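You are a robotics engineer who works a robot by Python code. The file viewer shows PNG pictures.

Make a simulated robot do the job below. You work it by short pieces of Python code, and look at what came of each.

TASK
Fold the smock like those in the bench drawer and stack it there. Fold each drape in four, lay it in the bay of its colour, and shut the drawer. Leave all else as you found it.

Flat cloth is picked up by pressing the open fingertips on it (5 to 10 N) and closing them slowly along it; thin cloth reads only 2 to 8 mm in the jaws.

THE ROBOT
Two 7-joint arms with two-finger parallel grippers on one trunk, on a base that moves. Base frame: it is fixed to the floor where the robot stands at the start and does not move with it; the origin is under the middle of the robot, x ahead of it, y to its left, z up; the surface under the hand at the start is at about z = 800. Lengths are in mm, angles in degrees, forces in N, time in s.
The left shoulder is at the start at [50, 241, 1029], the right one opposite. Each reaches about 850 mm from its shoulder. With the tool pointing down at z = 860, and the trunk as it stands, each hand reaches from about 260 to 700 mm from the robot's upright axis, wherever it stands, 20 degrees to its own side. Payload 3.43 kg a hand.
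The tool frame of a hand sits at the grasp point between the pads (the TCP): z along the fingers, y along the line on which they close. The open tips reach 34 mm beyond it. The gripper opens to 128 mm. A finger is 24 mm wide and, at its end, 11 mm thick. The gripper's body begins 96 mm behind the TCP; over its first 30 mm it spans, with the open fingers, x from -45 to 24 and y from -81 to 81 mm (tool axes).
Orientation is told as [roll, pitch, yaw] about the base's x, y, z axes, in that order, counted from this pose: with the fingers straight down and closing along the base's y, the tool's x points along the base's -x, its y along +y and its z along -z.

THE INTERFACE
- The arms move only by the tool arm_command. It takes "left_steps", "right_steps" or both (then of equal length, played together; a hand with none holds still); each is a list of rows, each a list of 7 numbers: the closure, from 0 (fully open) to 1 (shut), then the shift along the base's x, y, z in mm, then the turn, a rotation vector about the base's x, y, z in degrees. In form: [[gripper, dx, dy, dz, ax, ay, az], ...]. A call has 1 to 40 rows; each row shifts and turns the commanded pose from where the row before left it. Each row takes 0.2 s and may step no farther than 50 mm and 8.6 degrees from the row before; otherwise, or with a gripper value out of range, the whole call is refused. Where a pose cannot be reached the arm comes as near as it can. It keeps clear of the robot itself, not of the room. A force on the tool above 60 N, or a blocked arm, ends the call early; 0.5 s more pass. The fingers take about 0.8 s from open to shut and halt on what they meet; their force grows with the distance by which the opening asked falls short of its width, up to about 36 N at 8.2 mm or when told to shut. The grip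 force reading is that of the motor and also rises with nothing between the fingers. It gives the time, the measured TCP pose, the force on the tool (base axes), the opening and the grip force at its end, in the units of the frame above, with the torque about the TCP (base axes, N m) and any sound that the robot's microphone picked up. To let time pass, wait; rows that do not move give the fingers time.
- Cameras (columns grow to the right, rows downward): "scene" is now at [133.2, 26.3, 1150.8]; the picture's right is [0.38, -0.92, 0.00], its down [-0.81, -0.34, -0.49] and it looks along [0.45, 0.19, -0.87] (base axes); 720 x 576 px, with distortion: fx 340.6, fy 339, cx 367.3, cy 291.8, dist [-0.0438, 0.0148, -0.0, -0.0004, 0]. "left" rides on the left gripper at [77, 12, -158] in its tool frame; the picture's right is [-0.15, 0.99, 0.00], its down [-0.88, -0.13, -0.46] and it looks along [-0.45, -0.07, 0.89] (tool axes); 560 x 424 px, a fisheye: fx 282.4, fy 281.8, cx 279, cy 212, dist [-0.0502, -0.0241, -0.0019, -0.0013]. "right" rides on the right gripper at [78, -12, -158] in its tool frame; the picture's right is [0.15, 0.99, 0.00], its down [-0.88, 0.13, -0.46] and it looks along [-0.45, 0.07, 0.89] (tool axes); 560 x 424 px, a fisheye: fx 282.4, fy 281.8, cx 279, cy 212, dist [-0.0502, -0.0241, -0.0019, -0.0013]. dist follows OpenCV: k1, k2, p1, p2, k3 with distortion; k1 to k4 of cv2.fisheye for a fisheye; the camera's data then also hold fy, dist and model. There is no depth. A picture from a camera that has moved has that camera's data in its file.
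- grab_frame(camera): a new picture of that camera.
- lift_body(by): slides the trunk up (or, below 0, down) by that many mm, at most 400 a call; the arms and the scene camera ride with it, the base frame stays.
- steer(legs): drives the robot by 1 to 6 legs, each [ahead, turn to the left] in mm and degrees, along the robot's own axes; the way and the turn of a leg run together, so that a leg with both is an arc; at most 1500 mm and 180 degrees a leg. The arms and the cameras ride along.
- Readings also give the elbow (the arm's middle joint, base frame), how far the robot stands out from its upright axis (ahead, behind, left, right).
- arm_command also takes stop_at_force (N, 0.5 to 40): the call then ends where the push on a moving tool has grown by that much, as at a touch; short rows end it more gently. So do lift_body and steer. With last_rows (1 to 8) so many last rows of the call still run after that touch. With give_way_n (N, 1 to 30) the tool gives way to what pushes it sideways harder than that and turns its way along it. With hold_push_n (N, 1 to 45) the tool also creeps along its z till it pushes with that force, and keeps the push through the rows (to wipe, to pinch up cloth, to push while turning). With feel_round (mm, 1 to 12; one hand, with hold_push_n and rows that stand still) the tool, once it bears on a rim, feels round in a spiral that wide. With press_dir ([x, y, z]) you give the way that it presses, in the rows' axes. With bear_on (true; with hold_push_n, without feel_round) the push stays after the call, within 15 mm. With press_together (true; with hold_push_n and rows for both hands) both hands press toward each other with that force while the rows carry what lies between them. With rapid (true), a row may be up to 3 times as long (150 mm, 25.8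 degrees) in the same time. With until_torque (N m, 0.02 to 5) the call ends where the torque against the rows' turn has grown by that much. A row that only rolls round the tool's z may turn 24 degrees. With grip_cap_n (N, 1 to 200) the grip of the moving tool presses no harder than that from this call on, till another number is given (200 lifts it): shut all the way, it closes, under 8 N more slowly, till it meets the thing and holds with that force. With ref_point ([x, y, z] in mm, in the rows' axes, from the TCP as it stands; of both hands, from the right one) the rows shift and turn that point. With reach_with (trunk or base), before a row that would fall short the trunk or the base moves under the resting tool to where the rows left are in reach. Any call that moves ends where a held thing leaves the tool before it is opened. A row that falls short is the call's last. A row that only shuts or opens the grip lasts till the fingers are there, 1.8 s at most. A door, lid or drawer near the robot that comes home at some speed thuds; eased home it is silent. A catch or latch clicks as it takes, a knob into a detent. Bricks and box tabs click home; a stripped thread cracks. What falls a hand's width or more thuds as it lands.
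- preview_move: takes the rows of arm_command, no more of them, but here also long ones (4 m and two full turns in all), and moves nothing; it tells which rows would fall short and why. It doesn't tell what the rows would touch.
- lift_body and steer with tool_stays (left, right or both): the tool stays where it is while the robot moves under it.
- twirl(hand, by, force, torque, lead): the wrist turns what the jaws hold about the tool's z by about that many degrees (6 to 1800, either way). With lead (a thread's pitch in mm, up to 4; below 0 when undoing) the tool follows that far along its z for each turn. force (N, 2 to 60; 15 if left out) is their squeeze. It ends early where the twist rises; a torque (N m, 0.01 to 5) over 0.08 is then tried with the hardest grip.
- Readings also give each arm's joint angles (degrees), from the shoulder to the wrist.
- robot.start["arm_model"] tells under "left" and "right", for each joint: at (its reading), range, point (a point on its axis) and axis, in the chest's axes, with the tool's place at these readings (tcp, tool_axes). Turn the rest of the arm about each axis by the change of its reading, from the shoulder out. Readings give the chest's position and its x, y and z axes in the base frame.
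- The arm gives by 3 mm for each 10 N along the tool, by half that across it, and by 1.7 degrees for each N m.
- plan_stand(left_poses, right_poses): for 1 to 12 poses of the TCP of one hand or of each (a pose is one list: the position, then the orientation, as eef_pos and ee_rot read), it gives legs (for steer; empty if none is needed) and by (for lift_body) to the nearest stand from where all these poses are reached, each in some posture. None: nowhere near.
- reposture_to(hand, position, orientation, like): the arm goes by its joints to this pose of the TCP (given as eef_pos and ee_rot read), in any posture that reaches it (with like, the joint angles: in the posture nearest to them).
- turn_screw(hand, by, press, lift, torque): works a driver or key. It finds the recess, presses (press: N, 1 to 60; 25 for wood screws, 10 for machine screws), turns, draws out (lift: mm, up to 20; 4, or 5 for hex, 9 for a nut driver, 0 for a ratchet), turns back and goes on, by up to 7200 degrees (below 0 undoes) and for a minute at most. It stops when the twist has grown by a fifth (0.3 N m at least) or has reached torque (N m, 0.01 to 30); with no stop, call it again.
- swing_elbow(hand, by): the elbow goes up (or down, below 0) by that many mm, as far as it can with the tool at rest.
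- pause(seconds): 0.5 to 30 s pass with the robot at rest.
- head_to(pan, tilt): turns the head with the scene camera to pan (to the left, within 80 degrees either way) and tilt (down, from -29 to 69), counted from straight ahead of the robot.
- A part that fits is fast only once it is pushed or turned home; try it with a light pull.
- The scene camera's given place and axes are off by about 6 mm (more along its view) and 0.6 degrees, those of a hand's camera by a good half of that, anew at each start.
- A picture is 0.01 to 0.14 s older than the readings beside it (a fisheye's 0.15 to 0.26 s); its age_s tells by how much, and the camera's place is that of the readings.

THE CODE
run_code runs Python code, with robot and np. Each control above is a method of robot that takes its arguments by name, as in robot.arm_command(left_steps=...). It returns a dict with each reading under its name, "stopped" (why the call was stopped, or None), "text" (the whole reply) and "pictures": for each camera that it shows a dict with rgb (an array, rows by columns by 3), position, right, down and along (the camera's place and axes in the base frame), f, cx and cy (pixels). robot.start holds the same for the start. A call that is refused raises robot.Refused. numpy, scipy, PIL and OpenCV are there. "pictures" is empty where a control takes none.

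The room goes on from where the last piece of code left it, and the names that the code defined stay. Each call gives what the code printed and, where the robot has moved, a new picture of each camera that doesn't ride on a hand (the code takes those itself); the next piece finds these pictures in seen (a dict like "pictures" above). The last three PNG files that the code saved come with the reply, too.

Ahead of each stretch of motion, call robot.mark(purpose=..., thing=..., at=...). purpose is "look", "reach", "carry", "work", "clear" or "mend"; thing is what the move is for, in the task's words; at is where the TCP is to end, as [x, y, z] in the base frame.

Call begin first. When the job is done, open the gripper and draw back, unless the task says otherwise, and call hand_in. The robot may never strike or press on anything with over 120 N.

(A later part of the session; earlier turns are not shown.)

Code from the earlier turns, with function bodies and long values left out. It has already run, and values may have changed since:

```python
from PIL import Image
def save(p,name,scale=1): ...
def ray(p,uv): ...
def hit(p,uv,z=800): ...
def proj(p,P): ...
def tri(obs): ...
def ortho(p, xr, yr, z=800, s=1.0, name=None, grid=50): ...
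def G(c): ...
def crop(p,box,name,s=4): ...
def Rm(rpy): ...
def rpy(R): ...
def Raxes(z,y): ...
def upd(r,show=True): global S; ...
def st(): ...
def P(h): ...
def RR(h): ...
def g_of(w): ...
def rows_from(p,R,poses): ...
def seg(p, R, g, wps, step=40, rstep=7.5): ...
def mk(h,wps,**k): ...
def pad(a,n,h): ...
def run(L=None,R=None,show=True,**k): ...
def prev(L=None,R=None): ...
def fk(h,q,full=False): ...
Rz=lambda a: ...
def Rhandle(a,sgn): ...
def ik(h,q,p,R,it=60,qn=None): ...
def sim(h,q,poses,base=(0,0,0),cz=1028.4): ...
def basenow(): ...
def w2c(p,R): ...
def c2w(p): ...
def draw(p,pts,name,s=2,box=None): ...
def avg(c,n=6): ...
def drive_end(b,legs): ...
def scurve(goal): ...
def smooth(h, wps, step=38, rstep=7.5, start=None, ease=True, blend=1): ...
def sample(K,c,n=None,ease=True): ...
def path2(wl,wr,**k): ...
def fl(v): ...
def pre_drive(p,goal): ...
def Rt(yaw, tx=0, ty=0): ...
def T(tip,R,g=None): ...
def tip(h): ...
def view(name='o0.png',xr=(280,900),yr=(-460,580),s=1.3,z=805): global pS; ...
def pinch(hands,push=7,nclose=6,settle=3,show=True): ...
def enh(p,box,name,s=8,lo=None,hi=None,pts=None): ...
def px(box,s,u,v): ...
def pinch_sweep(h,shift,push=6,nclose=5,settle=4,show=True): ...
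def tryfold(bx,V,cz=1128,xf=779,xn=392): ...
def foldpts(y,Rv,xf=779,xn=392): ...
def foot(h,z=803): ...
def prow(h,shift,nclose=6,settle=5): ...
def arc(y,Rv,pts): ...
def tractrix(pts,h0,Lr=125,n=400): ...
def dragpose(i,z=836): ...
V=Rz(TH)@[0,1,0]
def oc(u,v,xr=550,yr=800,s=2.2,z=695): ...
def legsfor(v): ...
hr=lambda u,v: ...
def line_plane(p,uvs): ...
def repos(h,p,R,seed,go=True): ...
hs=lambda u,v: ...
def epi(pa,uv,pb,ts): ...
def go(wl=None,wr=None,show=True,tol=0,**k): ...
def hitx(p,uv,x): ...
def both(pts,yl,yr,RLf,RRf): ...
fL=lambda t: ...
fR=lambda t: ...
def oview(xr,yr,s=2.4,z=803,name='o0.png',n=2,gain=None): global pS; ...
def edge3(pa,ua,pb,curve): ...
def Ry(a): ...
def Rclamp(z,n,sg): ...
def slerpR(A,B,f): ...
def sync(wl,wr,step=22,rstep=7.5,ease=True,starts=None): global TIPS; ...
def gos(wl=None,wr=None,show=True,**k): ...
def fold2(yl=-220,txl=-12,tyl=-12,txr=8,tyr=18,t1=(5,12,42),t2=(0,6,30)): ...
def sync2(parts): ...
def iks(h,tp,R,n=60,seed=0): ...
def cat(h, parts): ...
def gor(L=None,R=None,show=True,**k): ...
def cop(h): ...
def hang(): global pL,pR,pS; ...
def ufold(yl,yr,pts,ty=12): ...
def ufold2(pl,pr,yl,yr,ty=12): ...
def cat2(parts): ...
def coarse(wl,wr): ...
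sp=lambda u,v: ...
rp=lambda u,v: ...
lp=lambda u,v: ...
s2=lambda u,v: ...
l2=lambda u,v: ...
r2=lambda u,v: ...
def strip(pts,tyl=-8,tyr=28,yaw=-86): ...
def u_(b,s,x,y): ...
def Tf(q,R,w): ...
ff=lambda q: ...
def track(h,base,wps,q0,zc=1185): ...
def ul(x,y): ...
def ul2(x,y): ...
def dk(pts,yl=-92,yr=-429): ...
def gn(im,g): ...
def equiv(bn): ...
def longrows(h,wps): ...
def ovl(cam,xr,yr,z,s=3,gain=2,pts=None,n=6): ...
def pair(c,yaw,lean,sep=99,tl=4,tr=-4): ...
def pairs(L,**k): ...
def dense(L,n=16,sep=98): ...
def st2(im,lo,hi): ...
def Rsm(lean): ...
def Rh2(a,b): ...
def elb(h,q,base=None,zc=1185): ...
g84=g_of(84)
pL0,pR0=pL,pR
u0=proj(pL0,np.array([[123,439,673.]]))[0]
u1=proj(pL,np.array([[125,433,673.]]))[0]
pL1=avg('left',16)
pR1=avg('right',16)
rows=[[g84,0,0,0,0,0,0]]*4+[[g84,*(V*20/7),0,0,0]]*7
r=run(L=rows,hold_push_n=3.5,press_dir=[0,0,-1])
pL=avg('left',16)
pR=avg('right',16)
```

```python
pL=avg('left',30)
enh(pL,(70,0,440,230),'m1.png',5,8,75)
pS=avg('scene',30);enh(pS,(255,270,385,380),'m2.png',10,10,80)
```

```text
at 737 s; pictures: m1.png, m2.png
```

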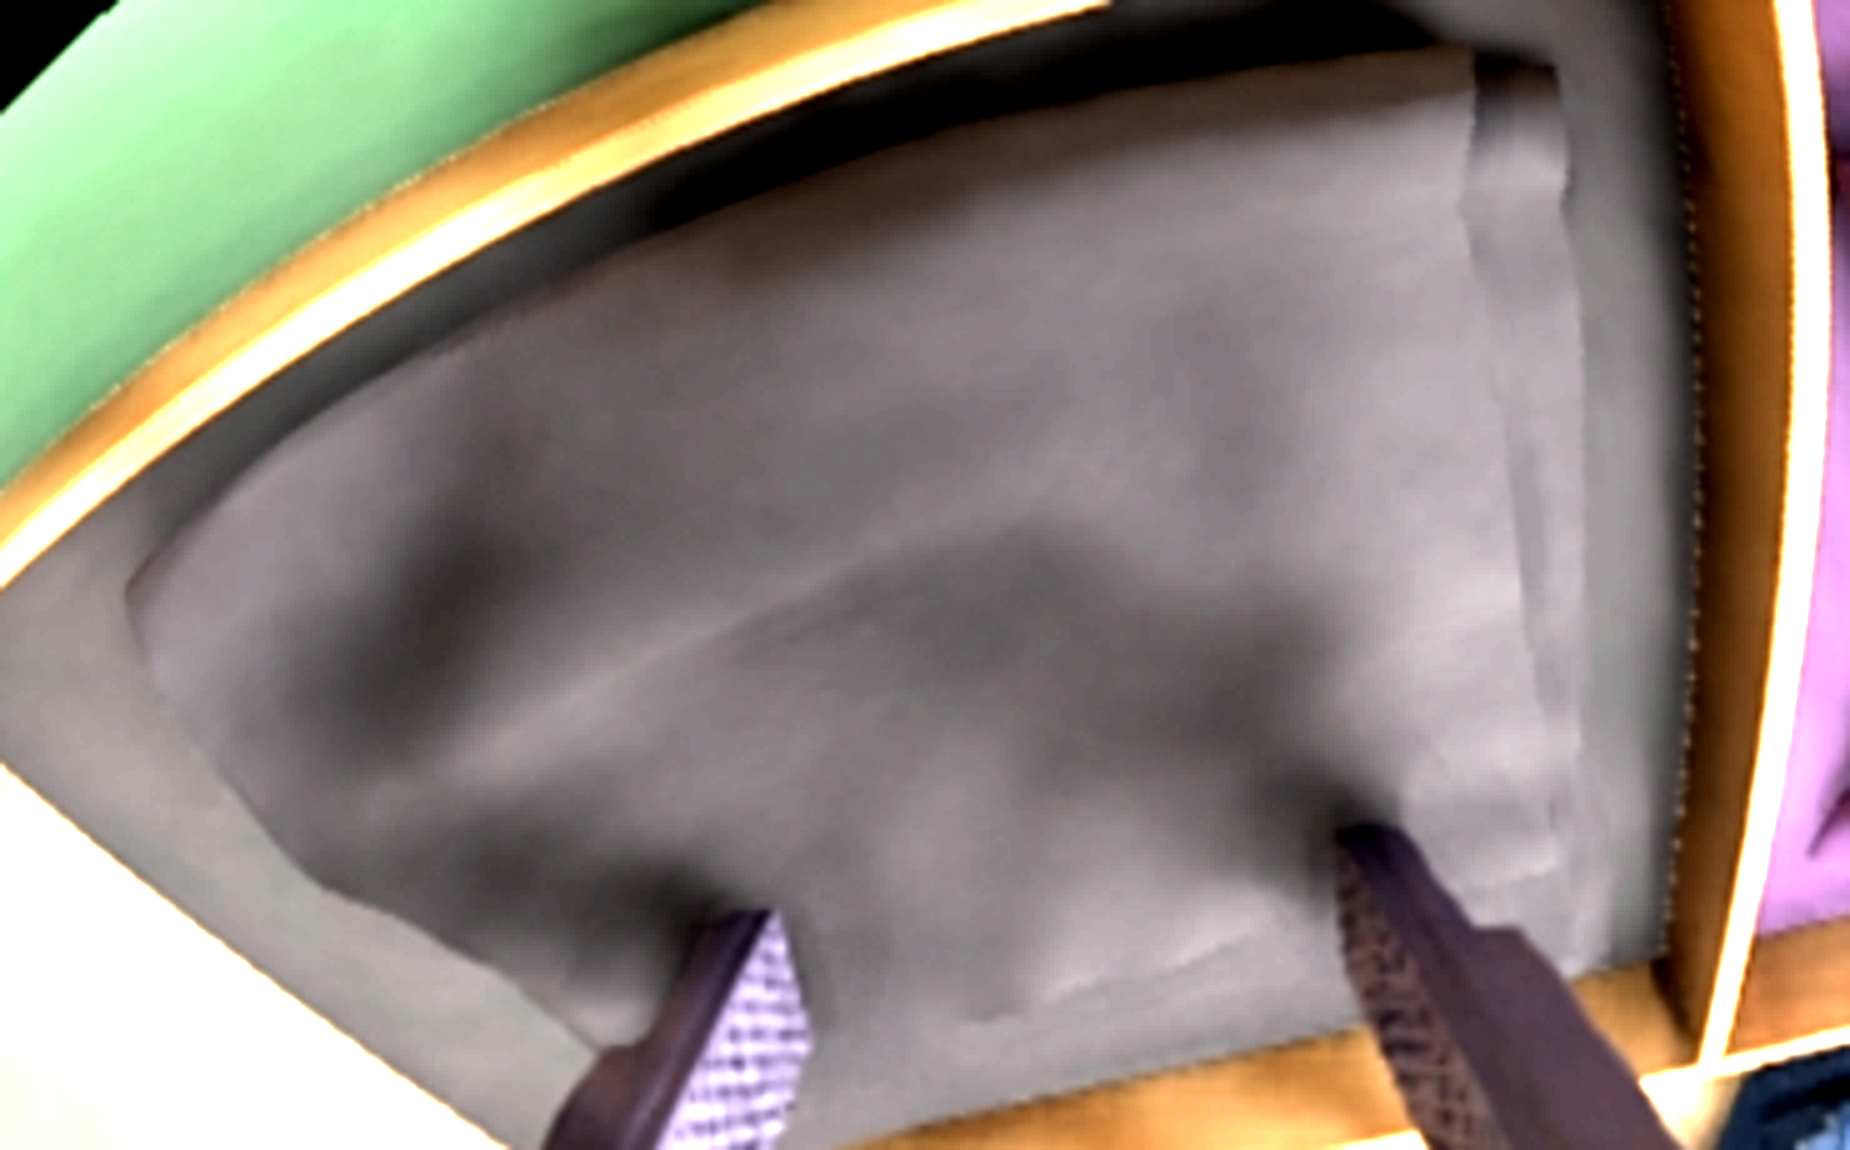

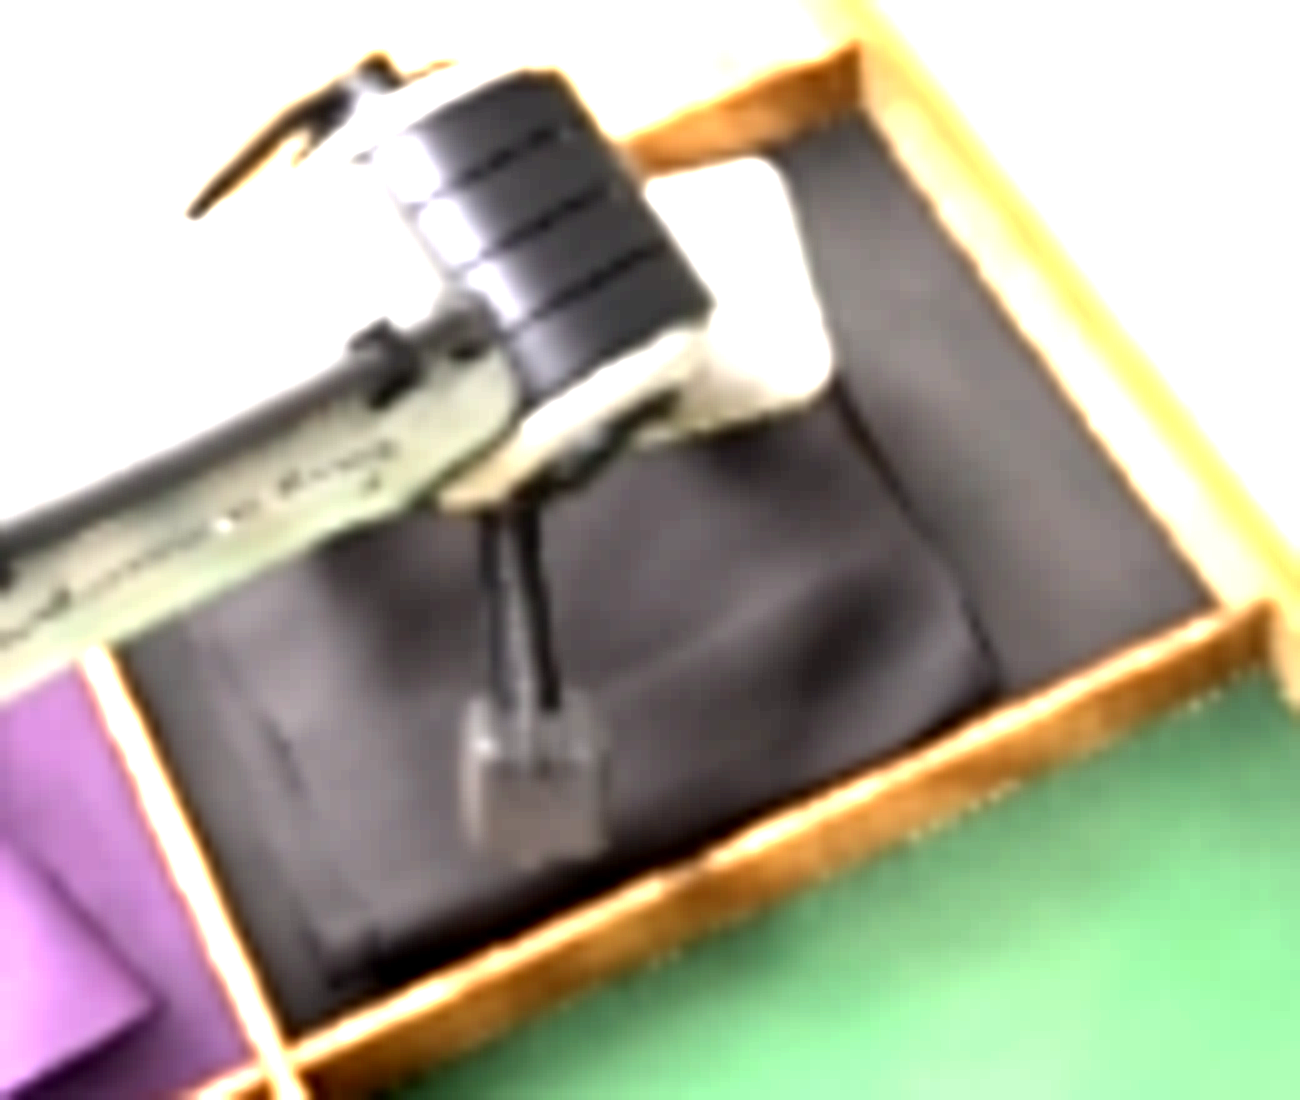

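```python
robot.mark(purpose='mend',thing='dark drape',at=[215,298,705])
pLa,pRa=avg('left',16),avg('right',16)
def Rs2(y): return Rz(y)@Rt(90,0,34)
L=cat('left',[([T((219,386,684),Rs2(-12),g84),T((217,345,702),Rs2(-8),g84),T((215,296,701),Rs2(-4),g84),T((215,287,690),Rs2(-4),g84)],dict(step=16)),
 ([T((215,288,679),Rs2(-4),g84),T((216,300,677.5),Rs2(-4),g84),T((217,318,677),Rs2(-4),g84)],dict(step=5,ease=False))])
print(len(L));ok=gor(L)
pL=avg('left',16);pR=avg('right',16);print(tip('left'))
Image.fromarray(np.hstack([st2(ortho(p,(110,320),(260,460),667,4.4),20,75) for p in (pLa,pL)])).save('m1.png')
Image.fromarray(np.hstack([enh(p,(360,160,480,290),None,7,20,80) for p in (pRa,pR)])).save('m2.png')
```

```text
19
t 741.1 stopped None base [6.4, -269.3, 66.3] chest [5.3, -266.1, 1185.8]
  left [215.6, 299.7, 702.8] [0.0, -34.1, 86.2] F [0.2, 0.9, -1.0] w 83.4 g 0.0 q [62.4, -2.6, -103.9, 48.5, 37.1, -61.4, 96.6] elb [-55.6, 109.6, 1036.0]
  right [325.7, 368.9, 964.5] [-48.0, -0.4, -179.3] F [0.7, -0.1, 1.1] w 23.3 g 0.1 q [95.6, 17.5, -112.3, 70.4, -113.4, 32.6, 139.3] elb [436.2, -74.9, 1208.0]
  > left joints allow a turn about the tool's z of: [280.0, -110.0]
  > stops so far: 2
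[216.86329492 318.71981801 674.64594862]
at 741 s; pictures: scene, m1.png, m2.png
```

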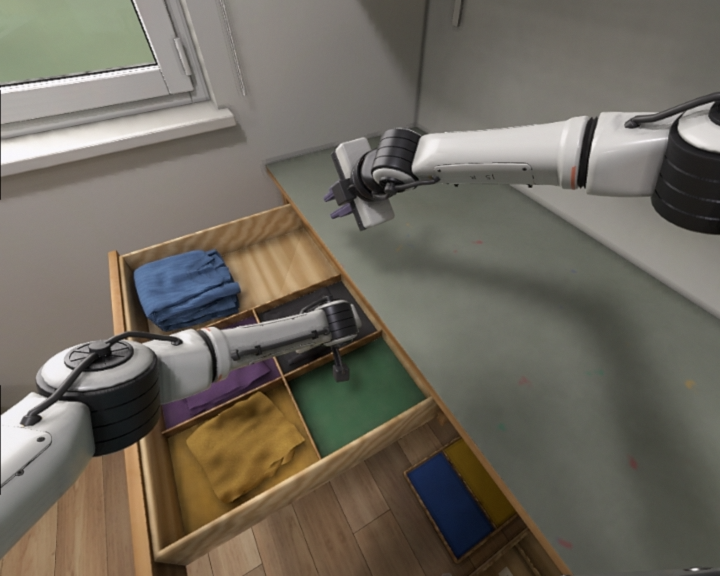

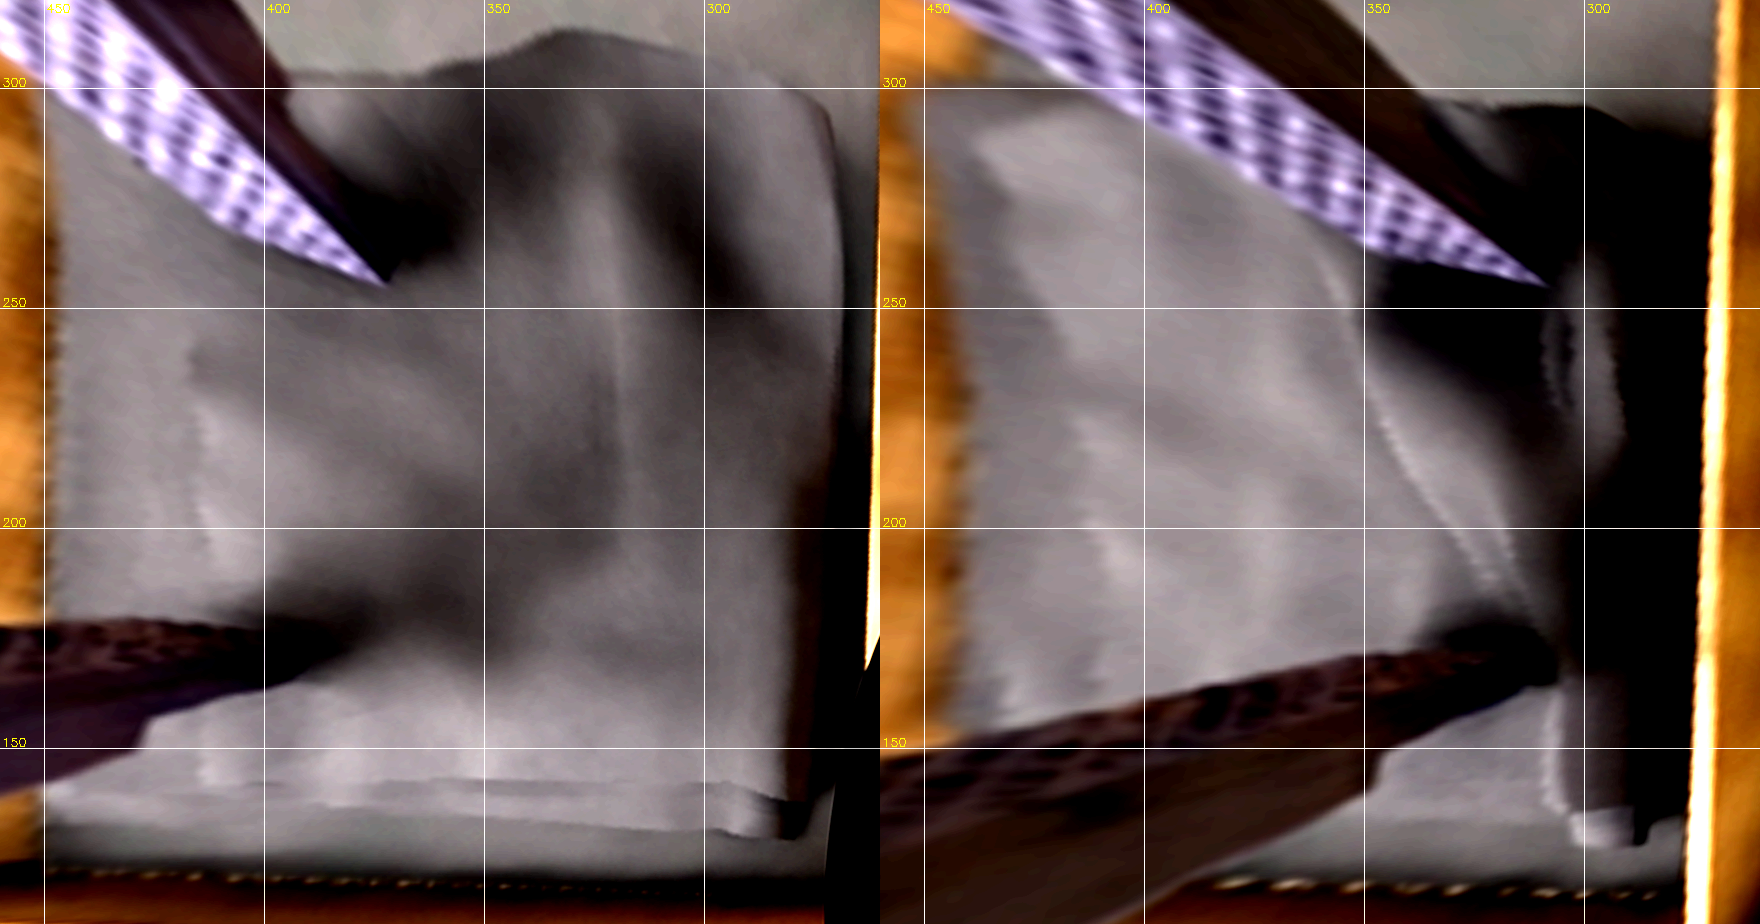

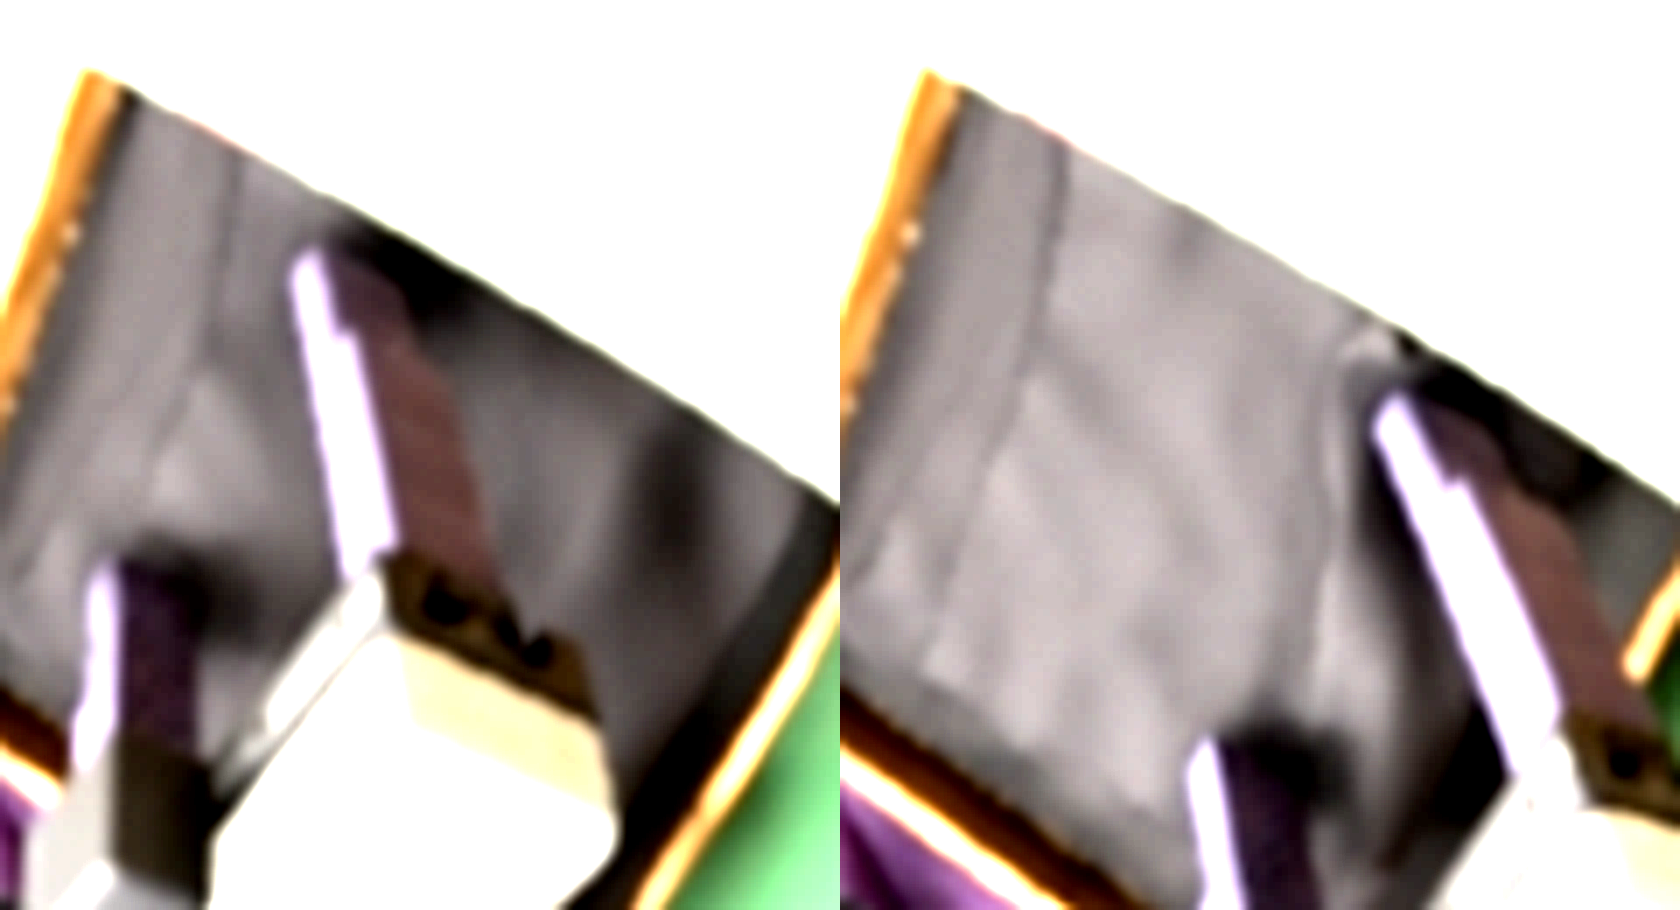

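```python
pL=avg('left',30)
enh(pL,(90,60,440,260),'m1.png',5,3,75)
pR=avg('right',30)
Image.fromarray(np.hstack([st2(ortho(p,(110,320),(250,460),667,4.2),15,80) for p in (pRa,pR)])).save('m2.png')
```

```text
at 741 s; pictures: m1.png, m2.png
```

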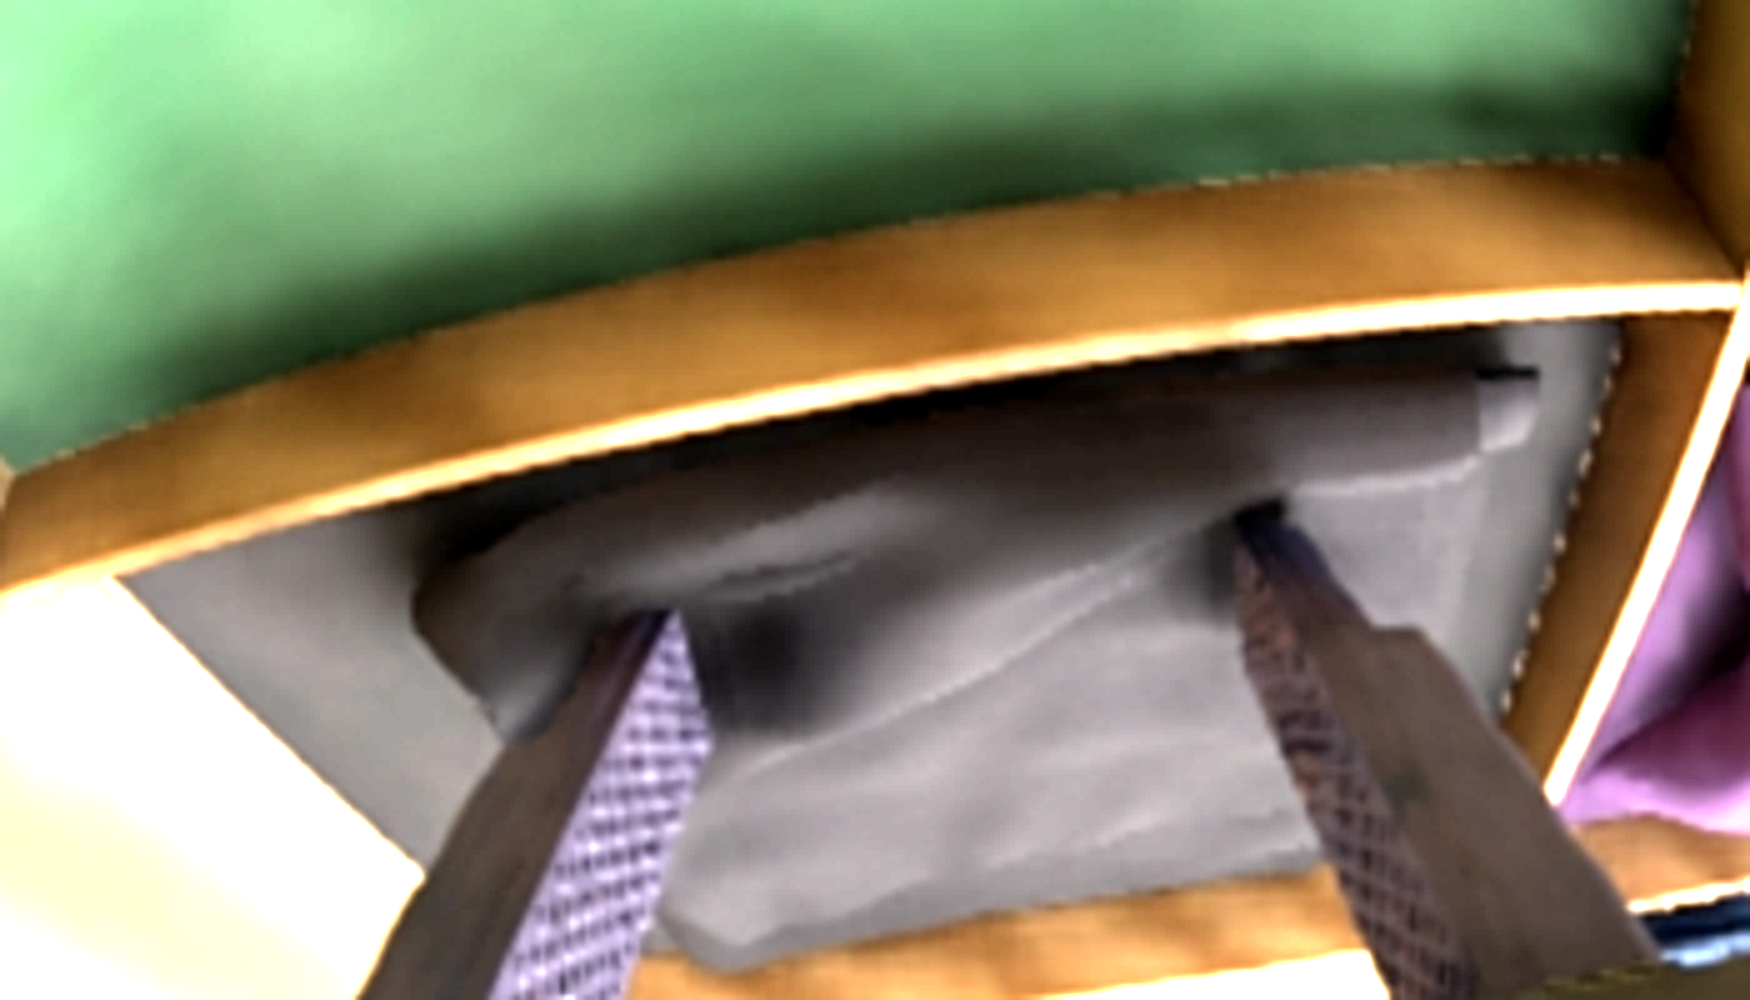

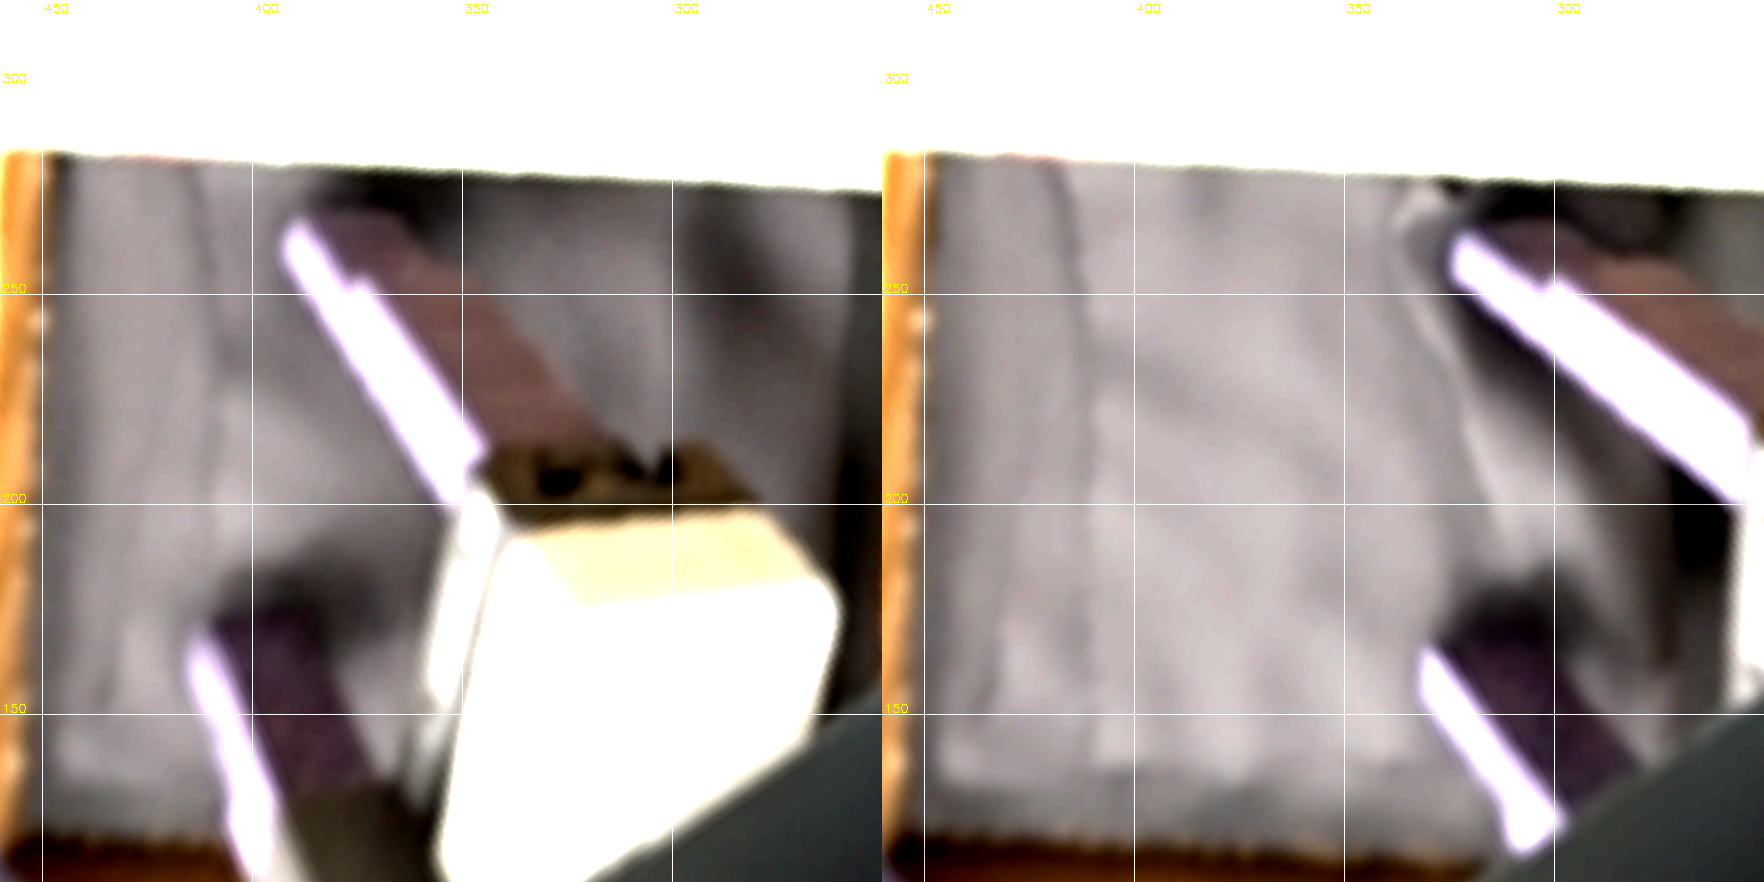

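```python
robot.mark(purpose='mend',thing='dark drape',at=[215,325,703])
pLb,pRb=pL,pR
ok=gos([T((217,344,675.5),Rs2(-3),g84)],None,step=5,ease=False)
pL=avg('left',24);pR=avg('right',24);print(tip('left'))
enh(pL,(90,40,440,250),'m1.png',5,3,75)
Image.fromarray(np.hstack([st2(ortho(p,(110,320),(250,460),667,4.2),15,80) for p in (pRb,pR)])).save('m2.png')
```

```text
t 742.8 stopped None base [6.4, -269.3, 66.3] chest [5.2, -266.1, 1185.8]
  left [216.4, 323.6, 705.3] [0.0, -34.1, 87.1] F [-0.1, -0.1, -0.3] w 83.4 g 0.1 q [62.3, -5.1, -102.1, 40.2, 39.0, -58.4, 91.7] elb [-40.3, 105.1, 1038.9]
  right [325.6, 368.9, 964.5] [-48.0, -0.4, -179.3] F [0.7, 0.8, 0.2] w 23.3 g 0.0 q [95.6, 17.5, -112.3, 70.4, -113.4, 32.6, 139.3] elb [436.2, -74.9, 1208.0]
  > left joints allow a turn about the tool's z of: [270.0, -90.0]
  > stops so far: 2
[217.36438875 342.63731455 677.14594862]
at 743 s; pictures: scene, m1.png, m2.png
```

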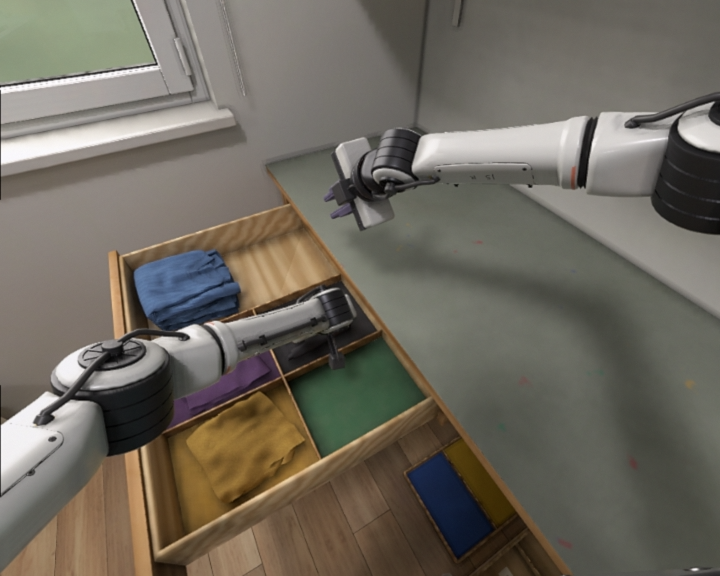

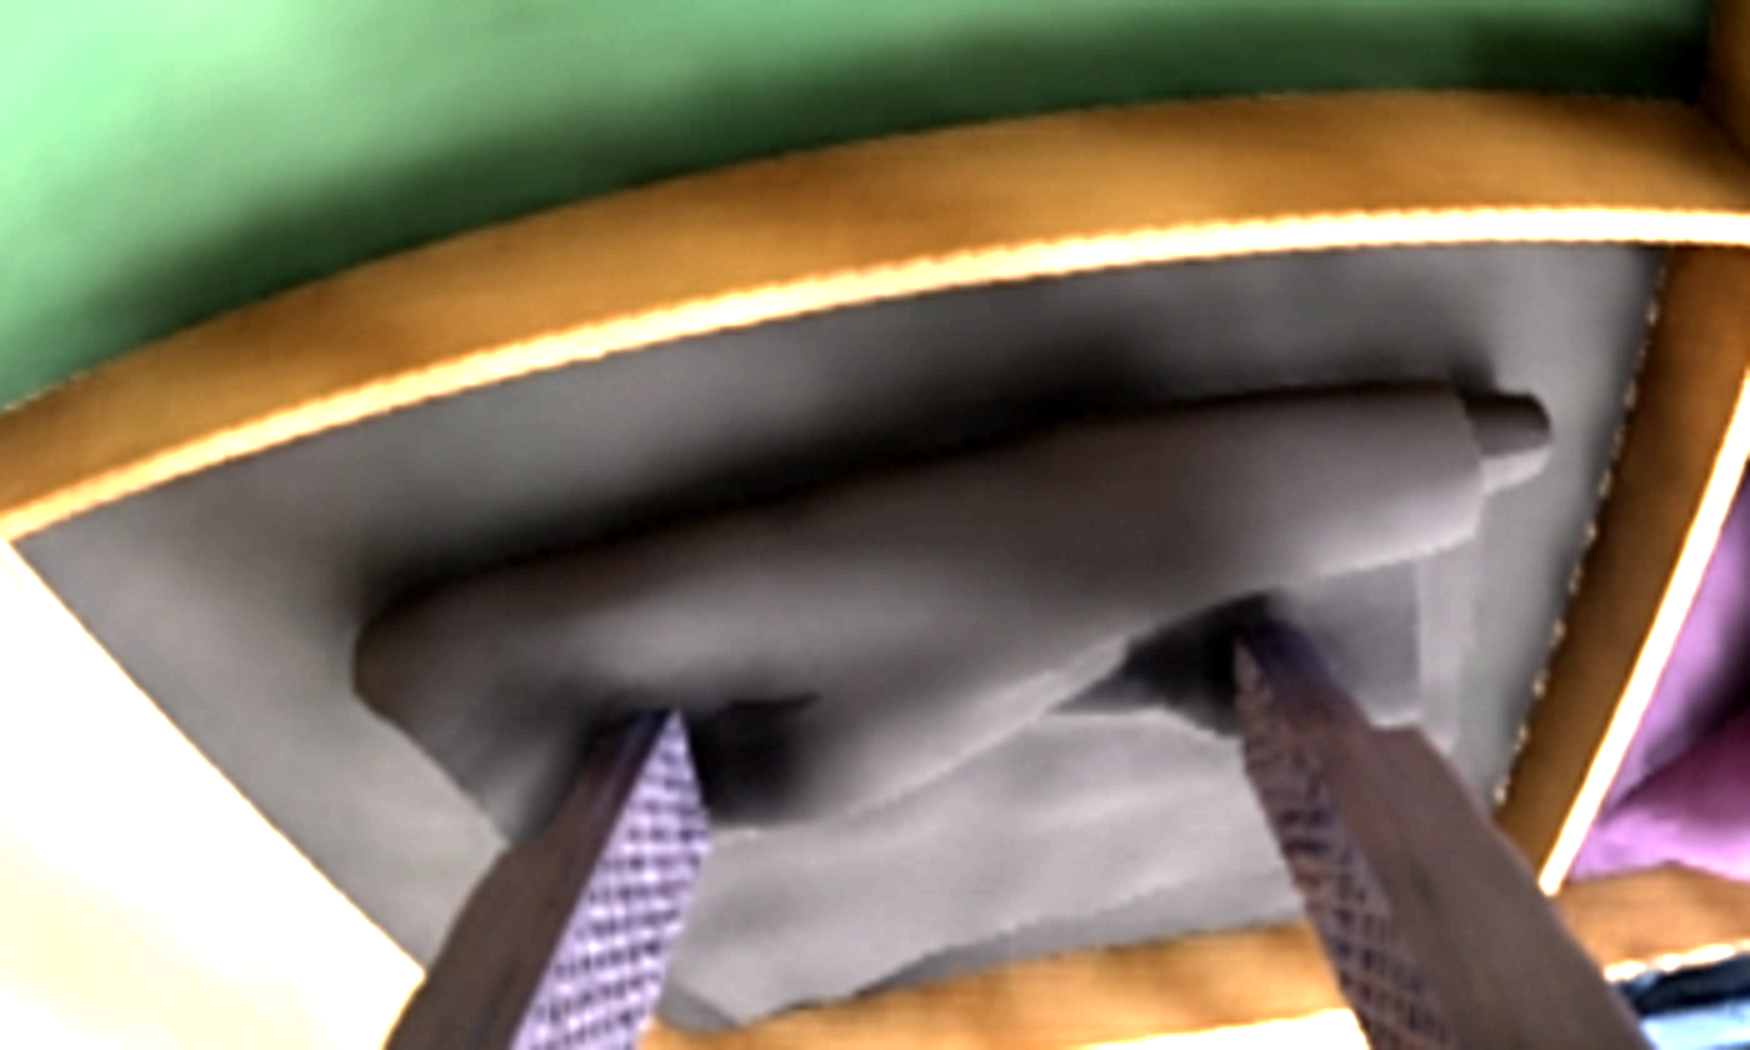

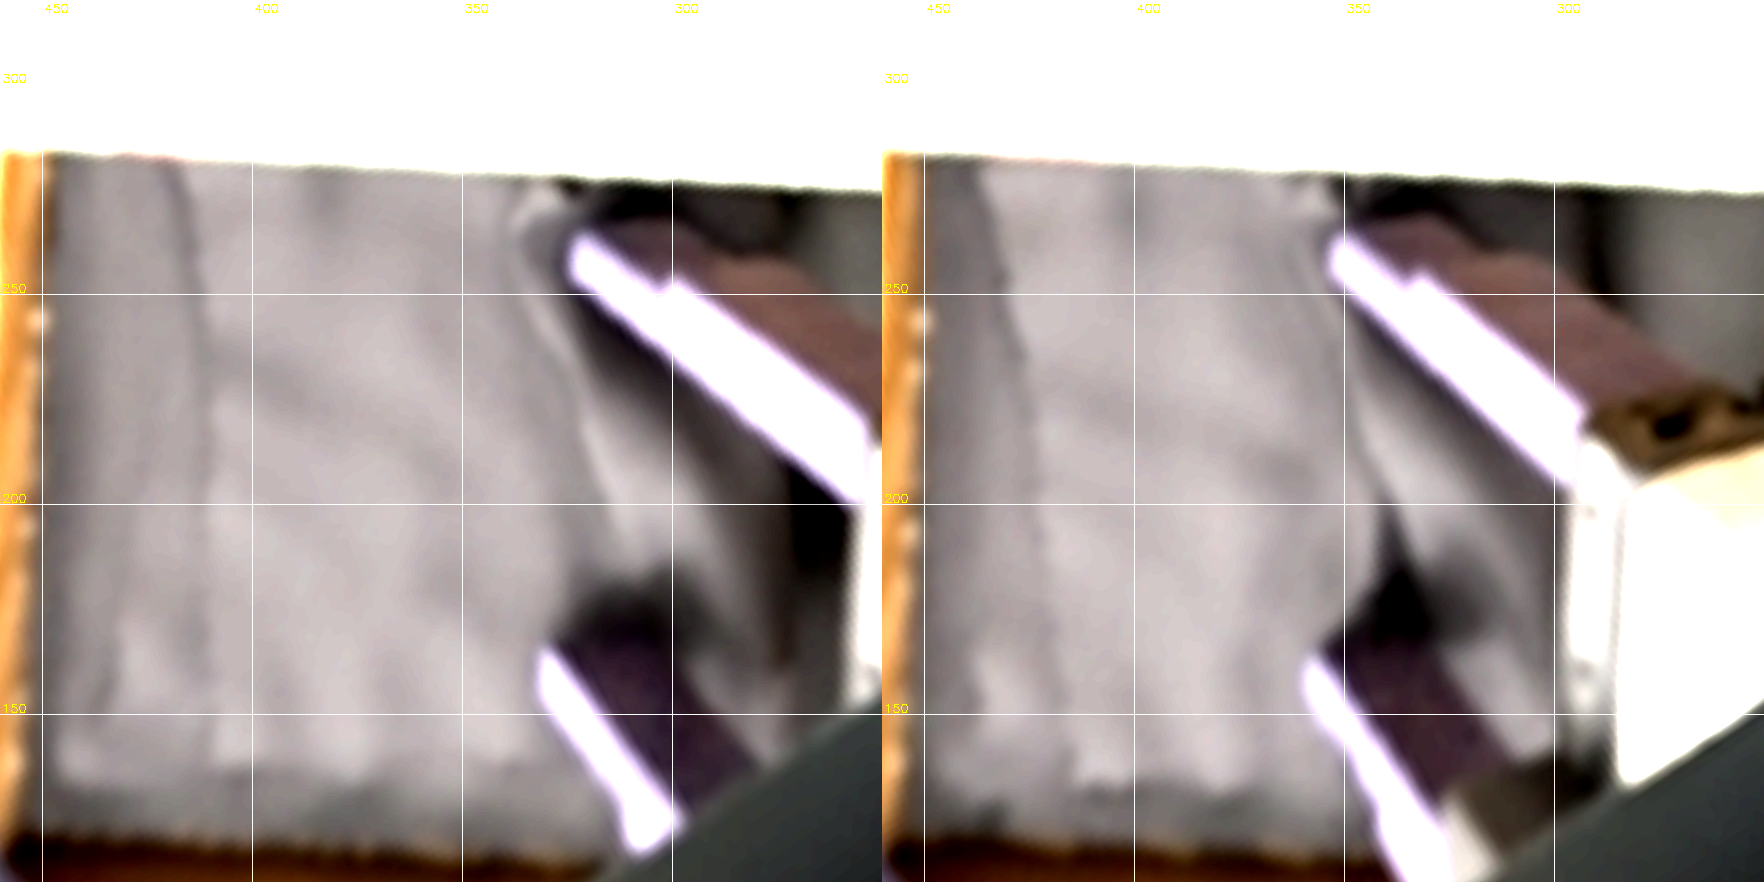

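```python
robot.mark(purpose='clear',thing='dark drape',at=[205,310,800])
pLc,pRc=pL,pR
ok=gos([T((217,341,700),Rs2(-3),g84),T((208,328,770),Rz(-4)@Rt(90,0,30),g84)],None,step=14)
pL=avg('left',24);pR=avg('right',24);pS=avg('scene',16);print(tip('left'))
enh(pL,(130,10,420,230),'m1.png',5,3,75)
Image.fromarray(np.hstack([st2(ortho(p,(110,320),(250,460),667,4.2),15,80) for p in (pL,pR)])).save('m2.png')
```

```text
t 745.1 stopped None base [6.4, -269.3, 66.3] chest [5.2, -266.1, 1185.3]
  left [206.0, 313.8, 796.0] [-0.1, -30.1, 85.9] F [0.2, 0.3, 0.7] w 83.4 g 0.1 q [72.7, 6.1, -98.3, 64.6, 46.9, -71.7, 90.9] elb [-86.0, 150.4, 1089.3]
  right [325.8, 368.9, 964.4] [-48.0, -0.4, -179.4] F [0.4, -1.0, -0.1] w 23.3 g 0.1 q [95.7, 17.5, -112.3, 70.4, -113.3, 32.7, 139.2] elb [436.2, -74.9, 1208.0]
  > left joints allow a turn about the tool's z of: [270.0, -120.0]
  > stops so far: 2
[207.27831647 330.80345827 766.5848965 ]
at 745 s; pictures: scene, m1.png, m2.png
```

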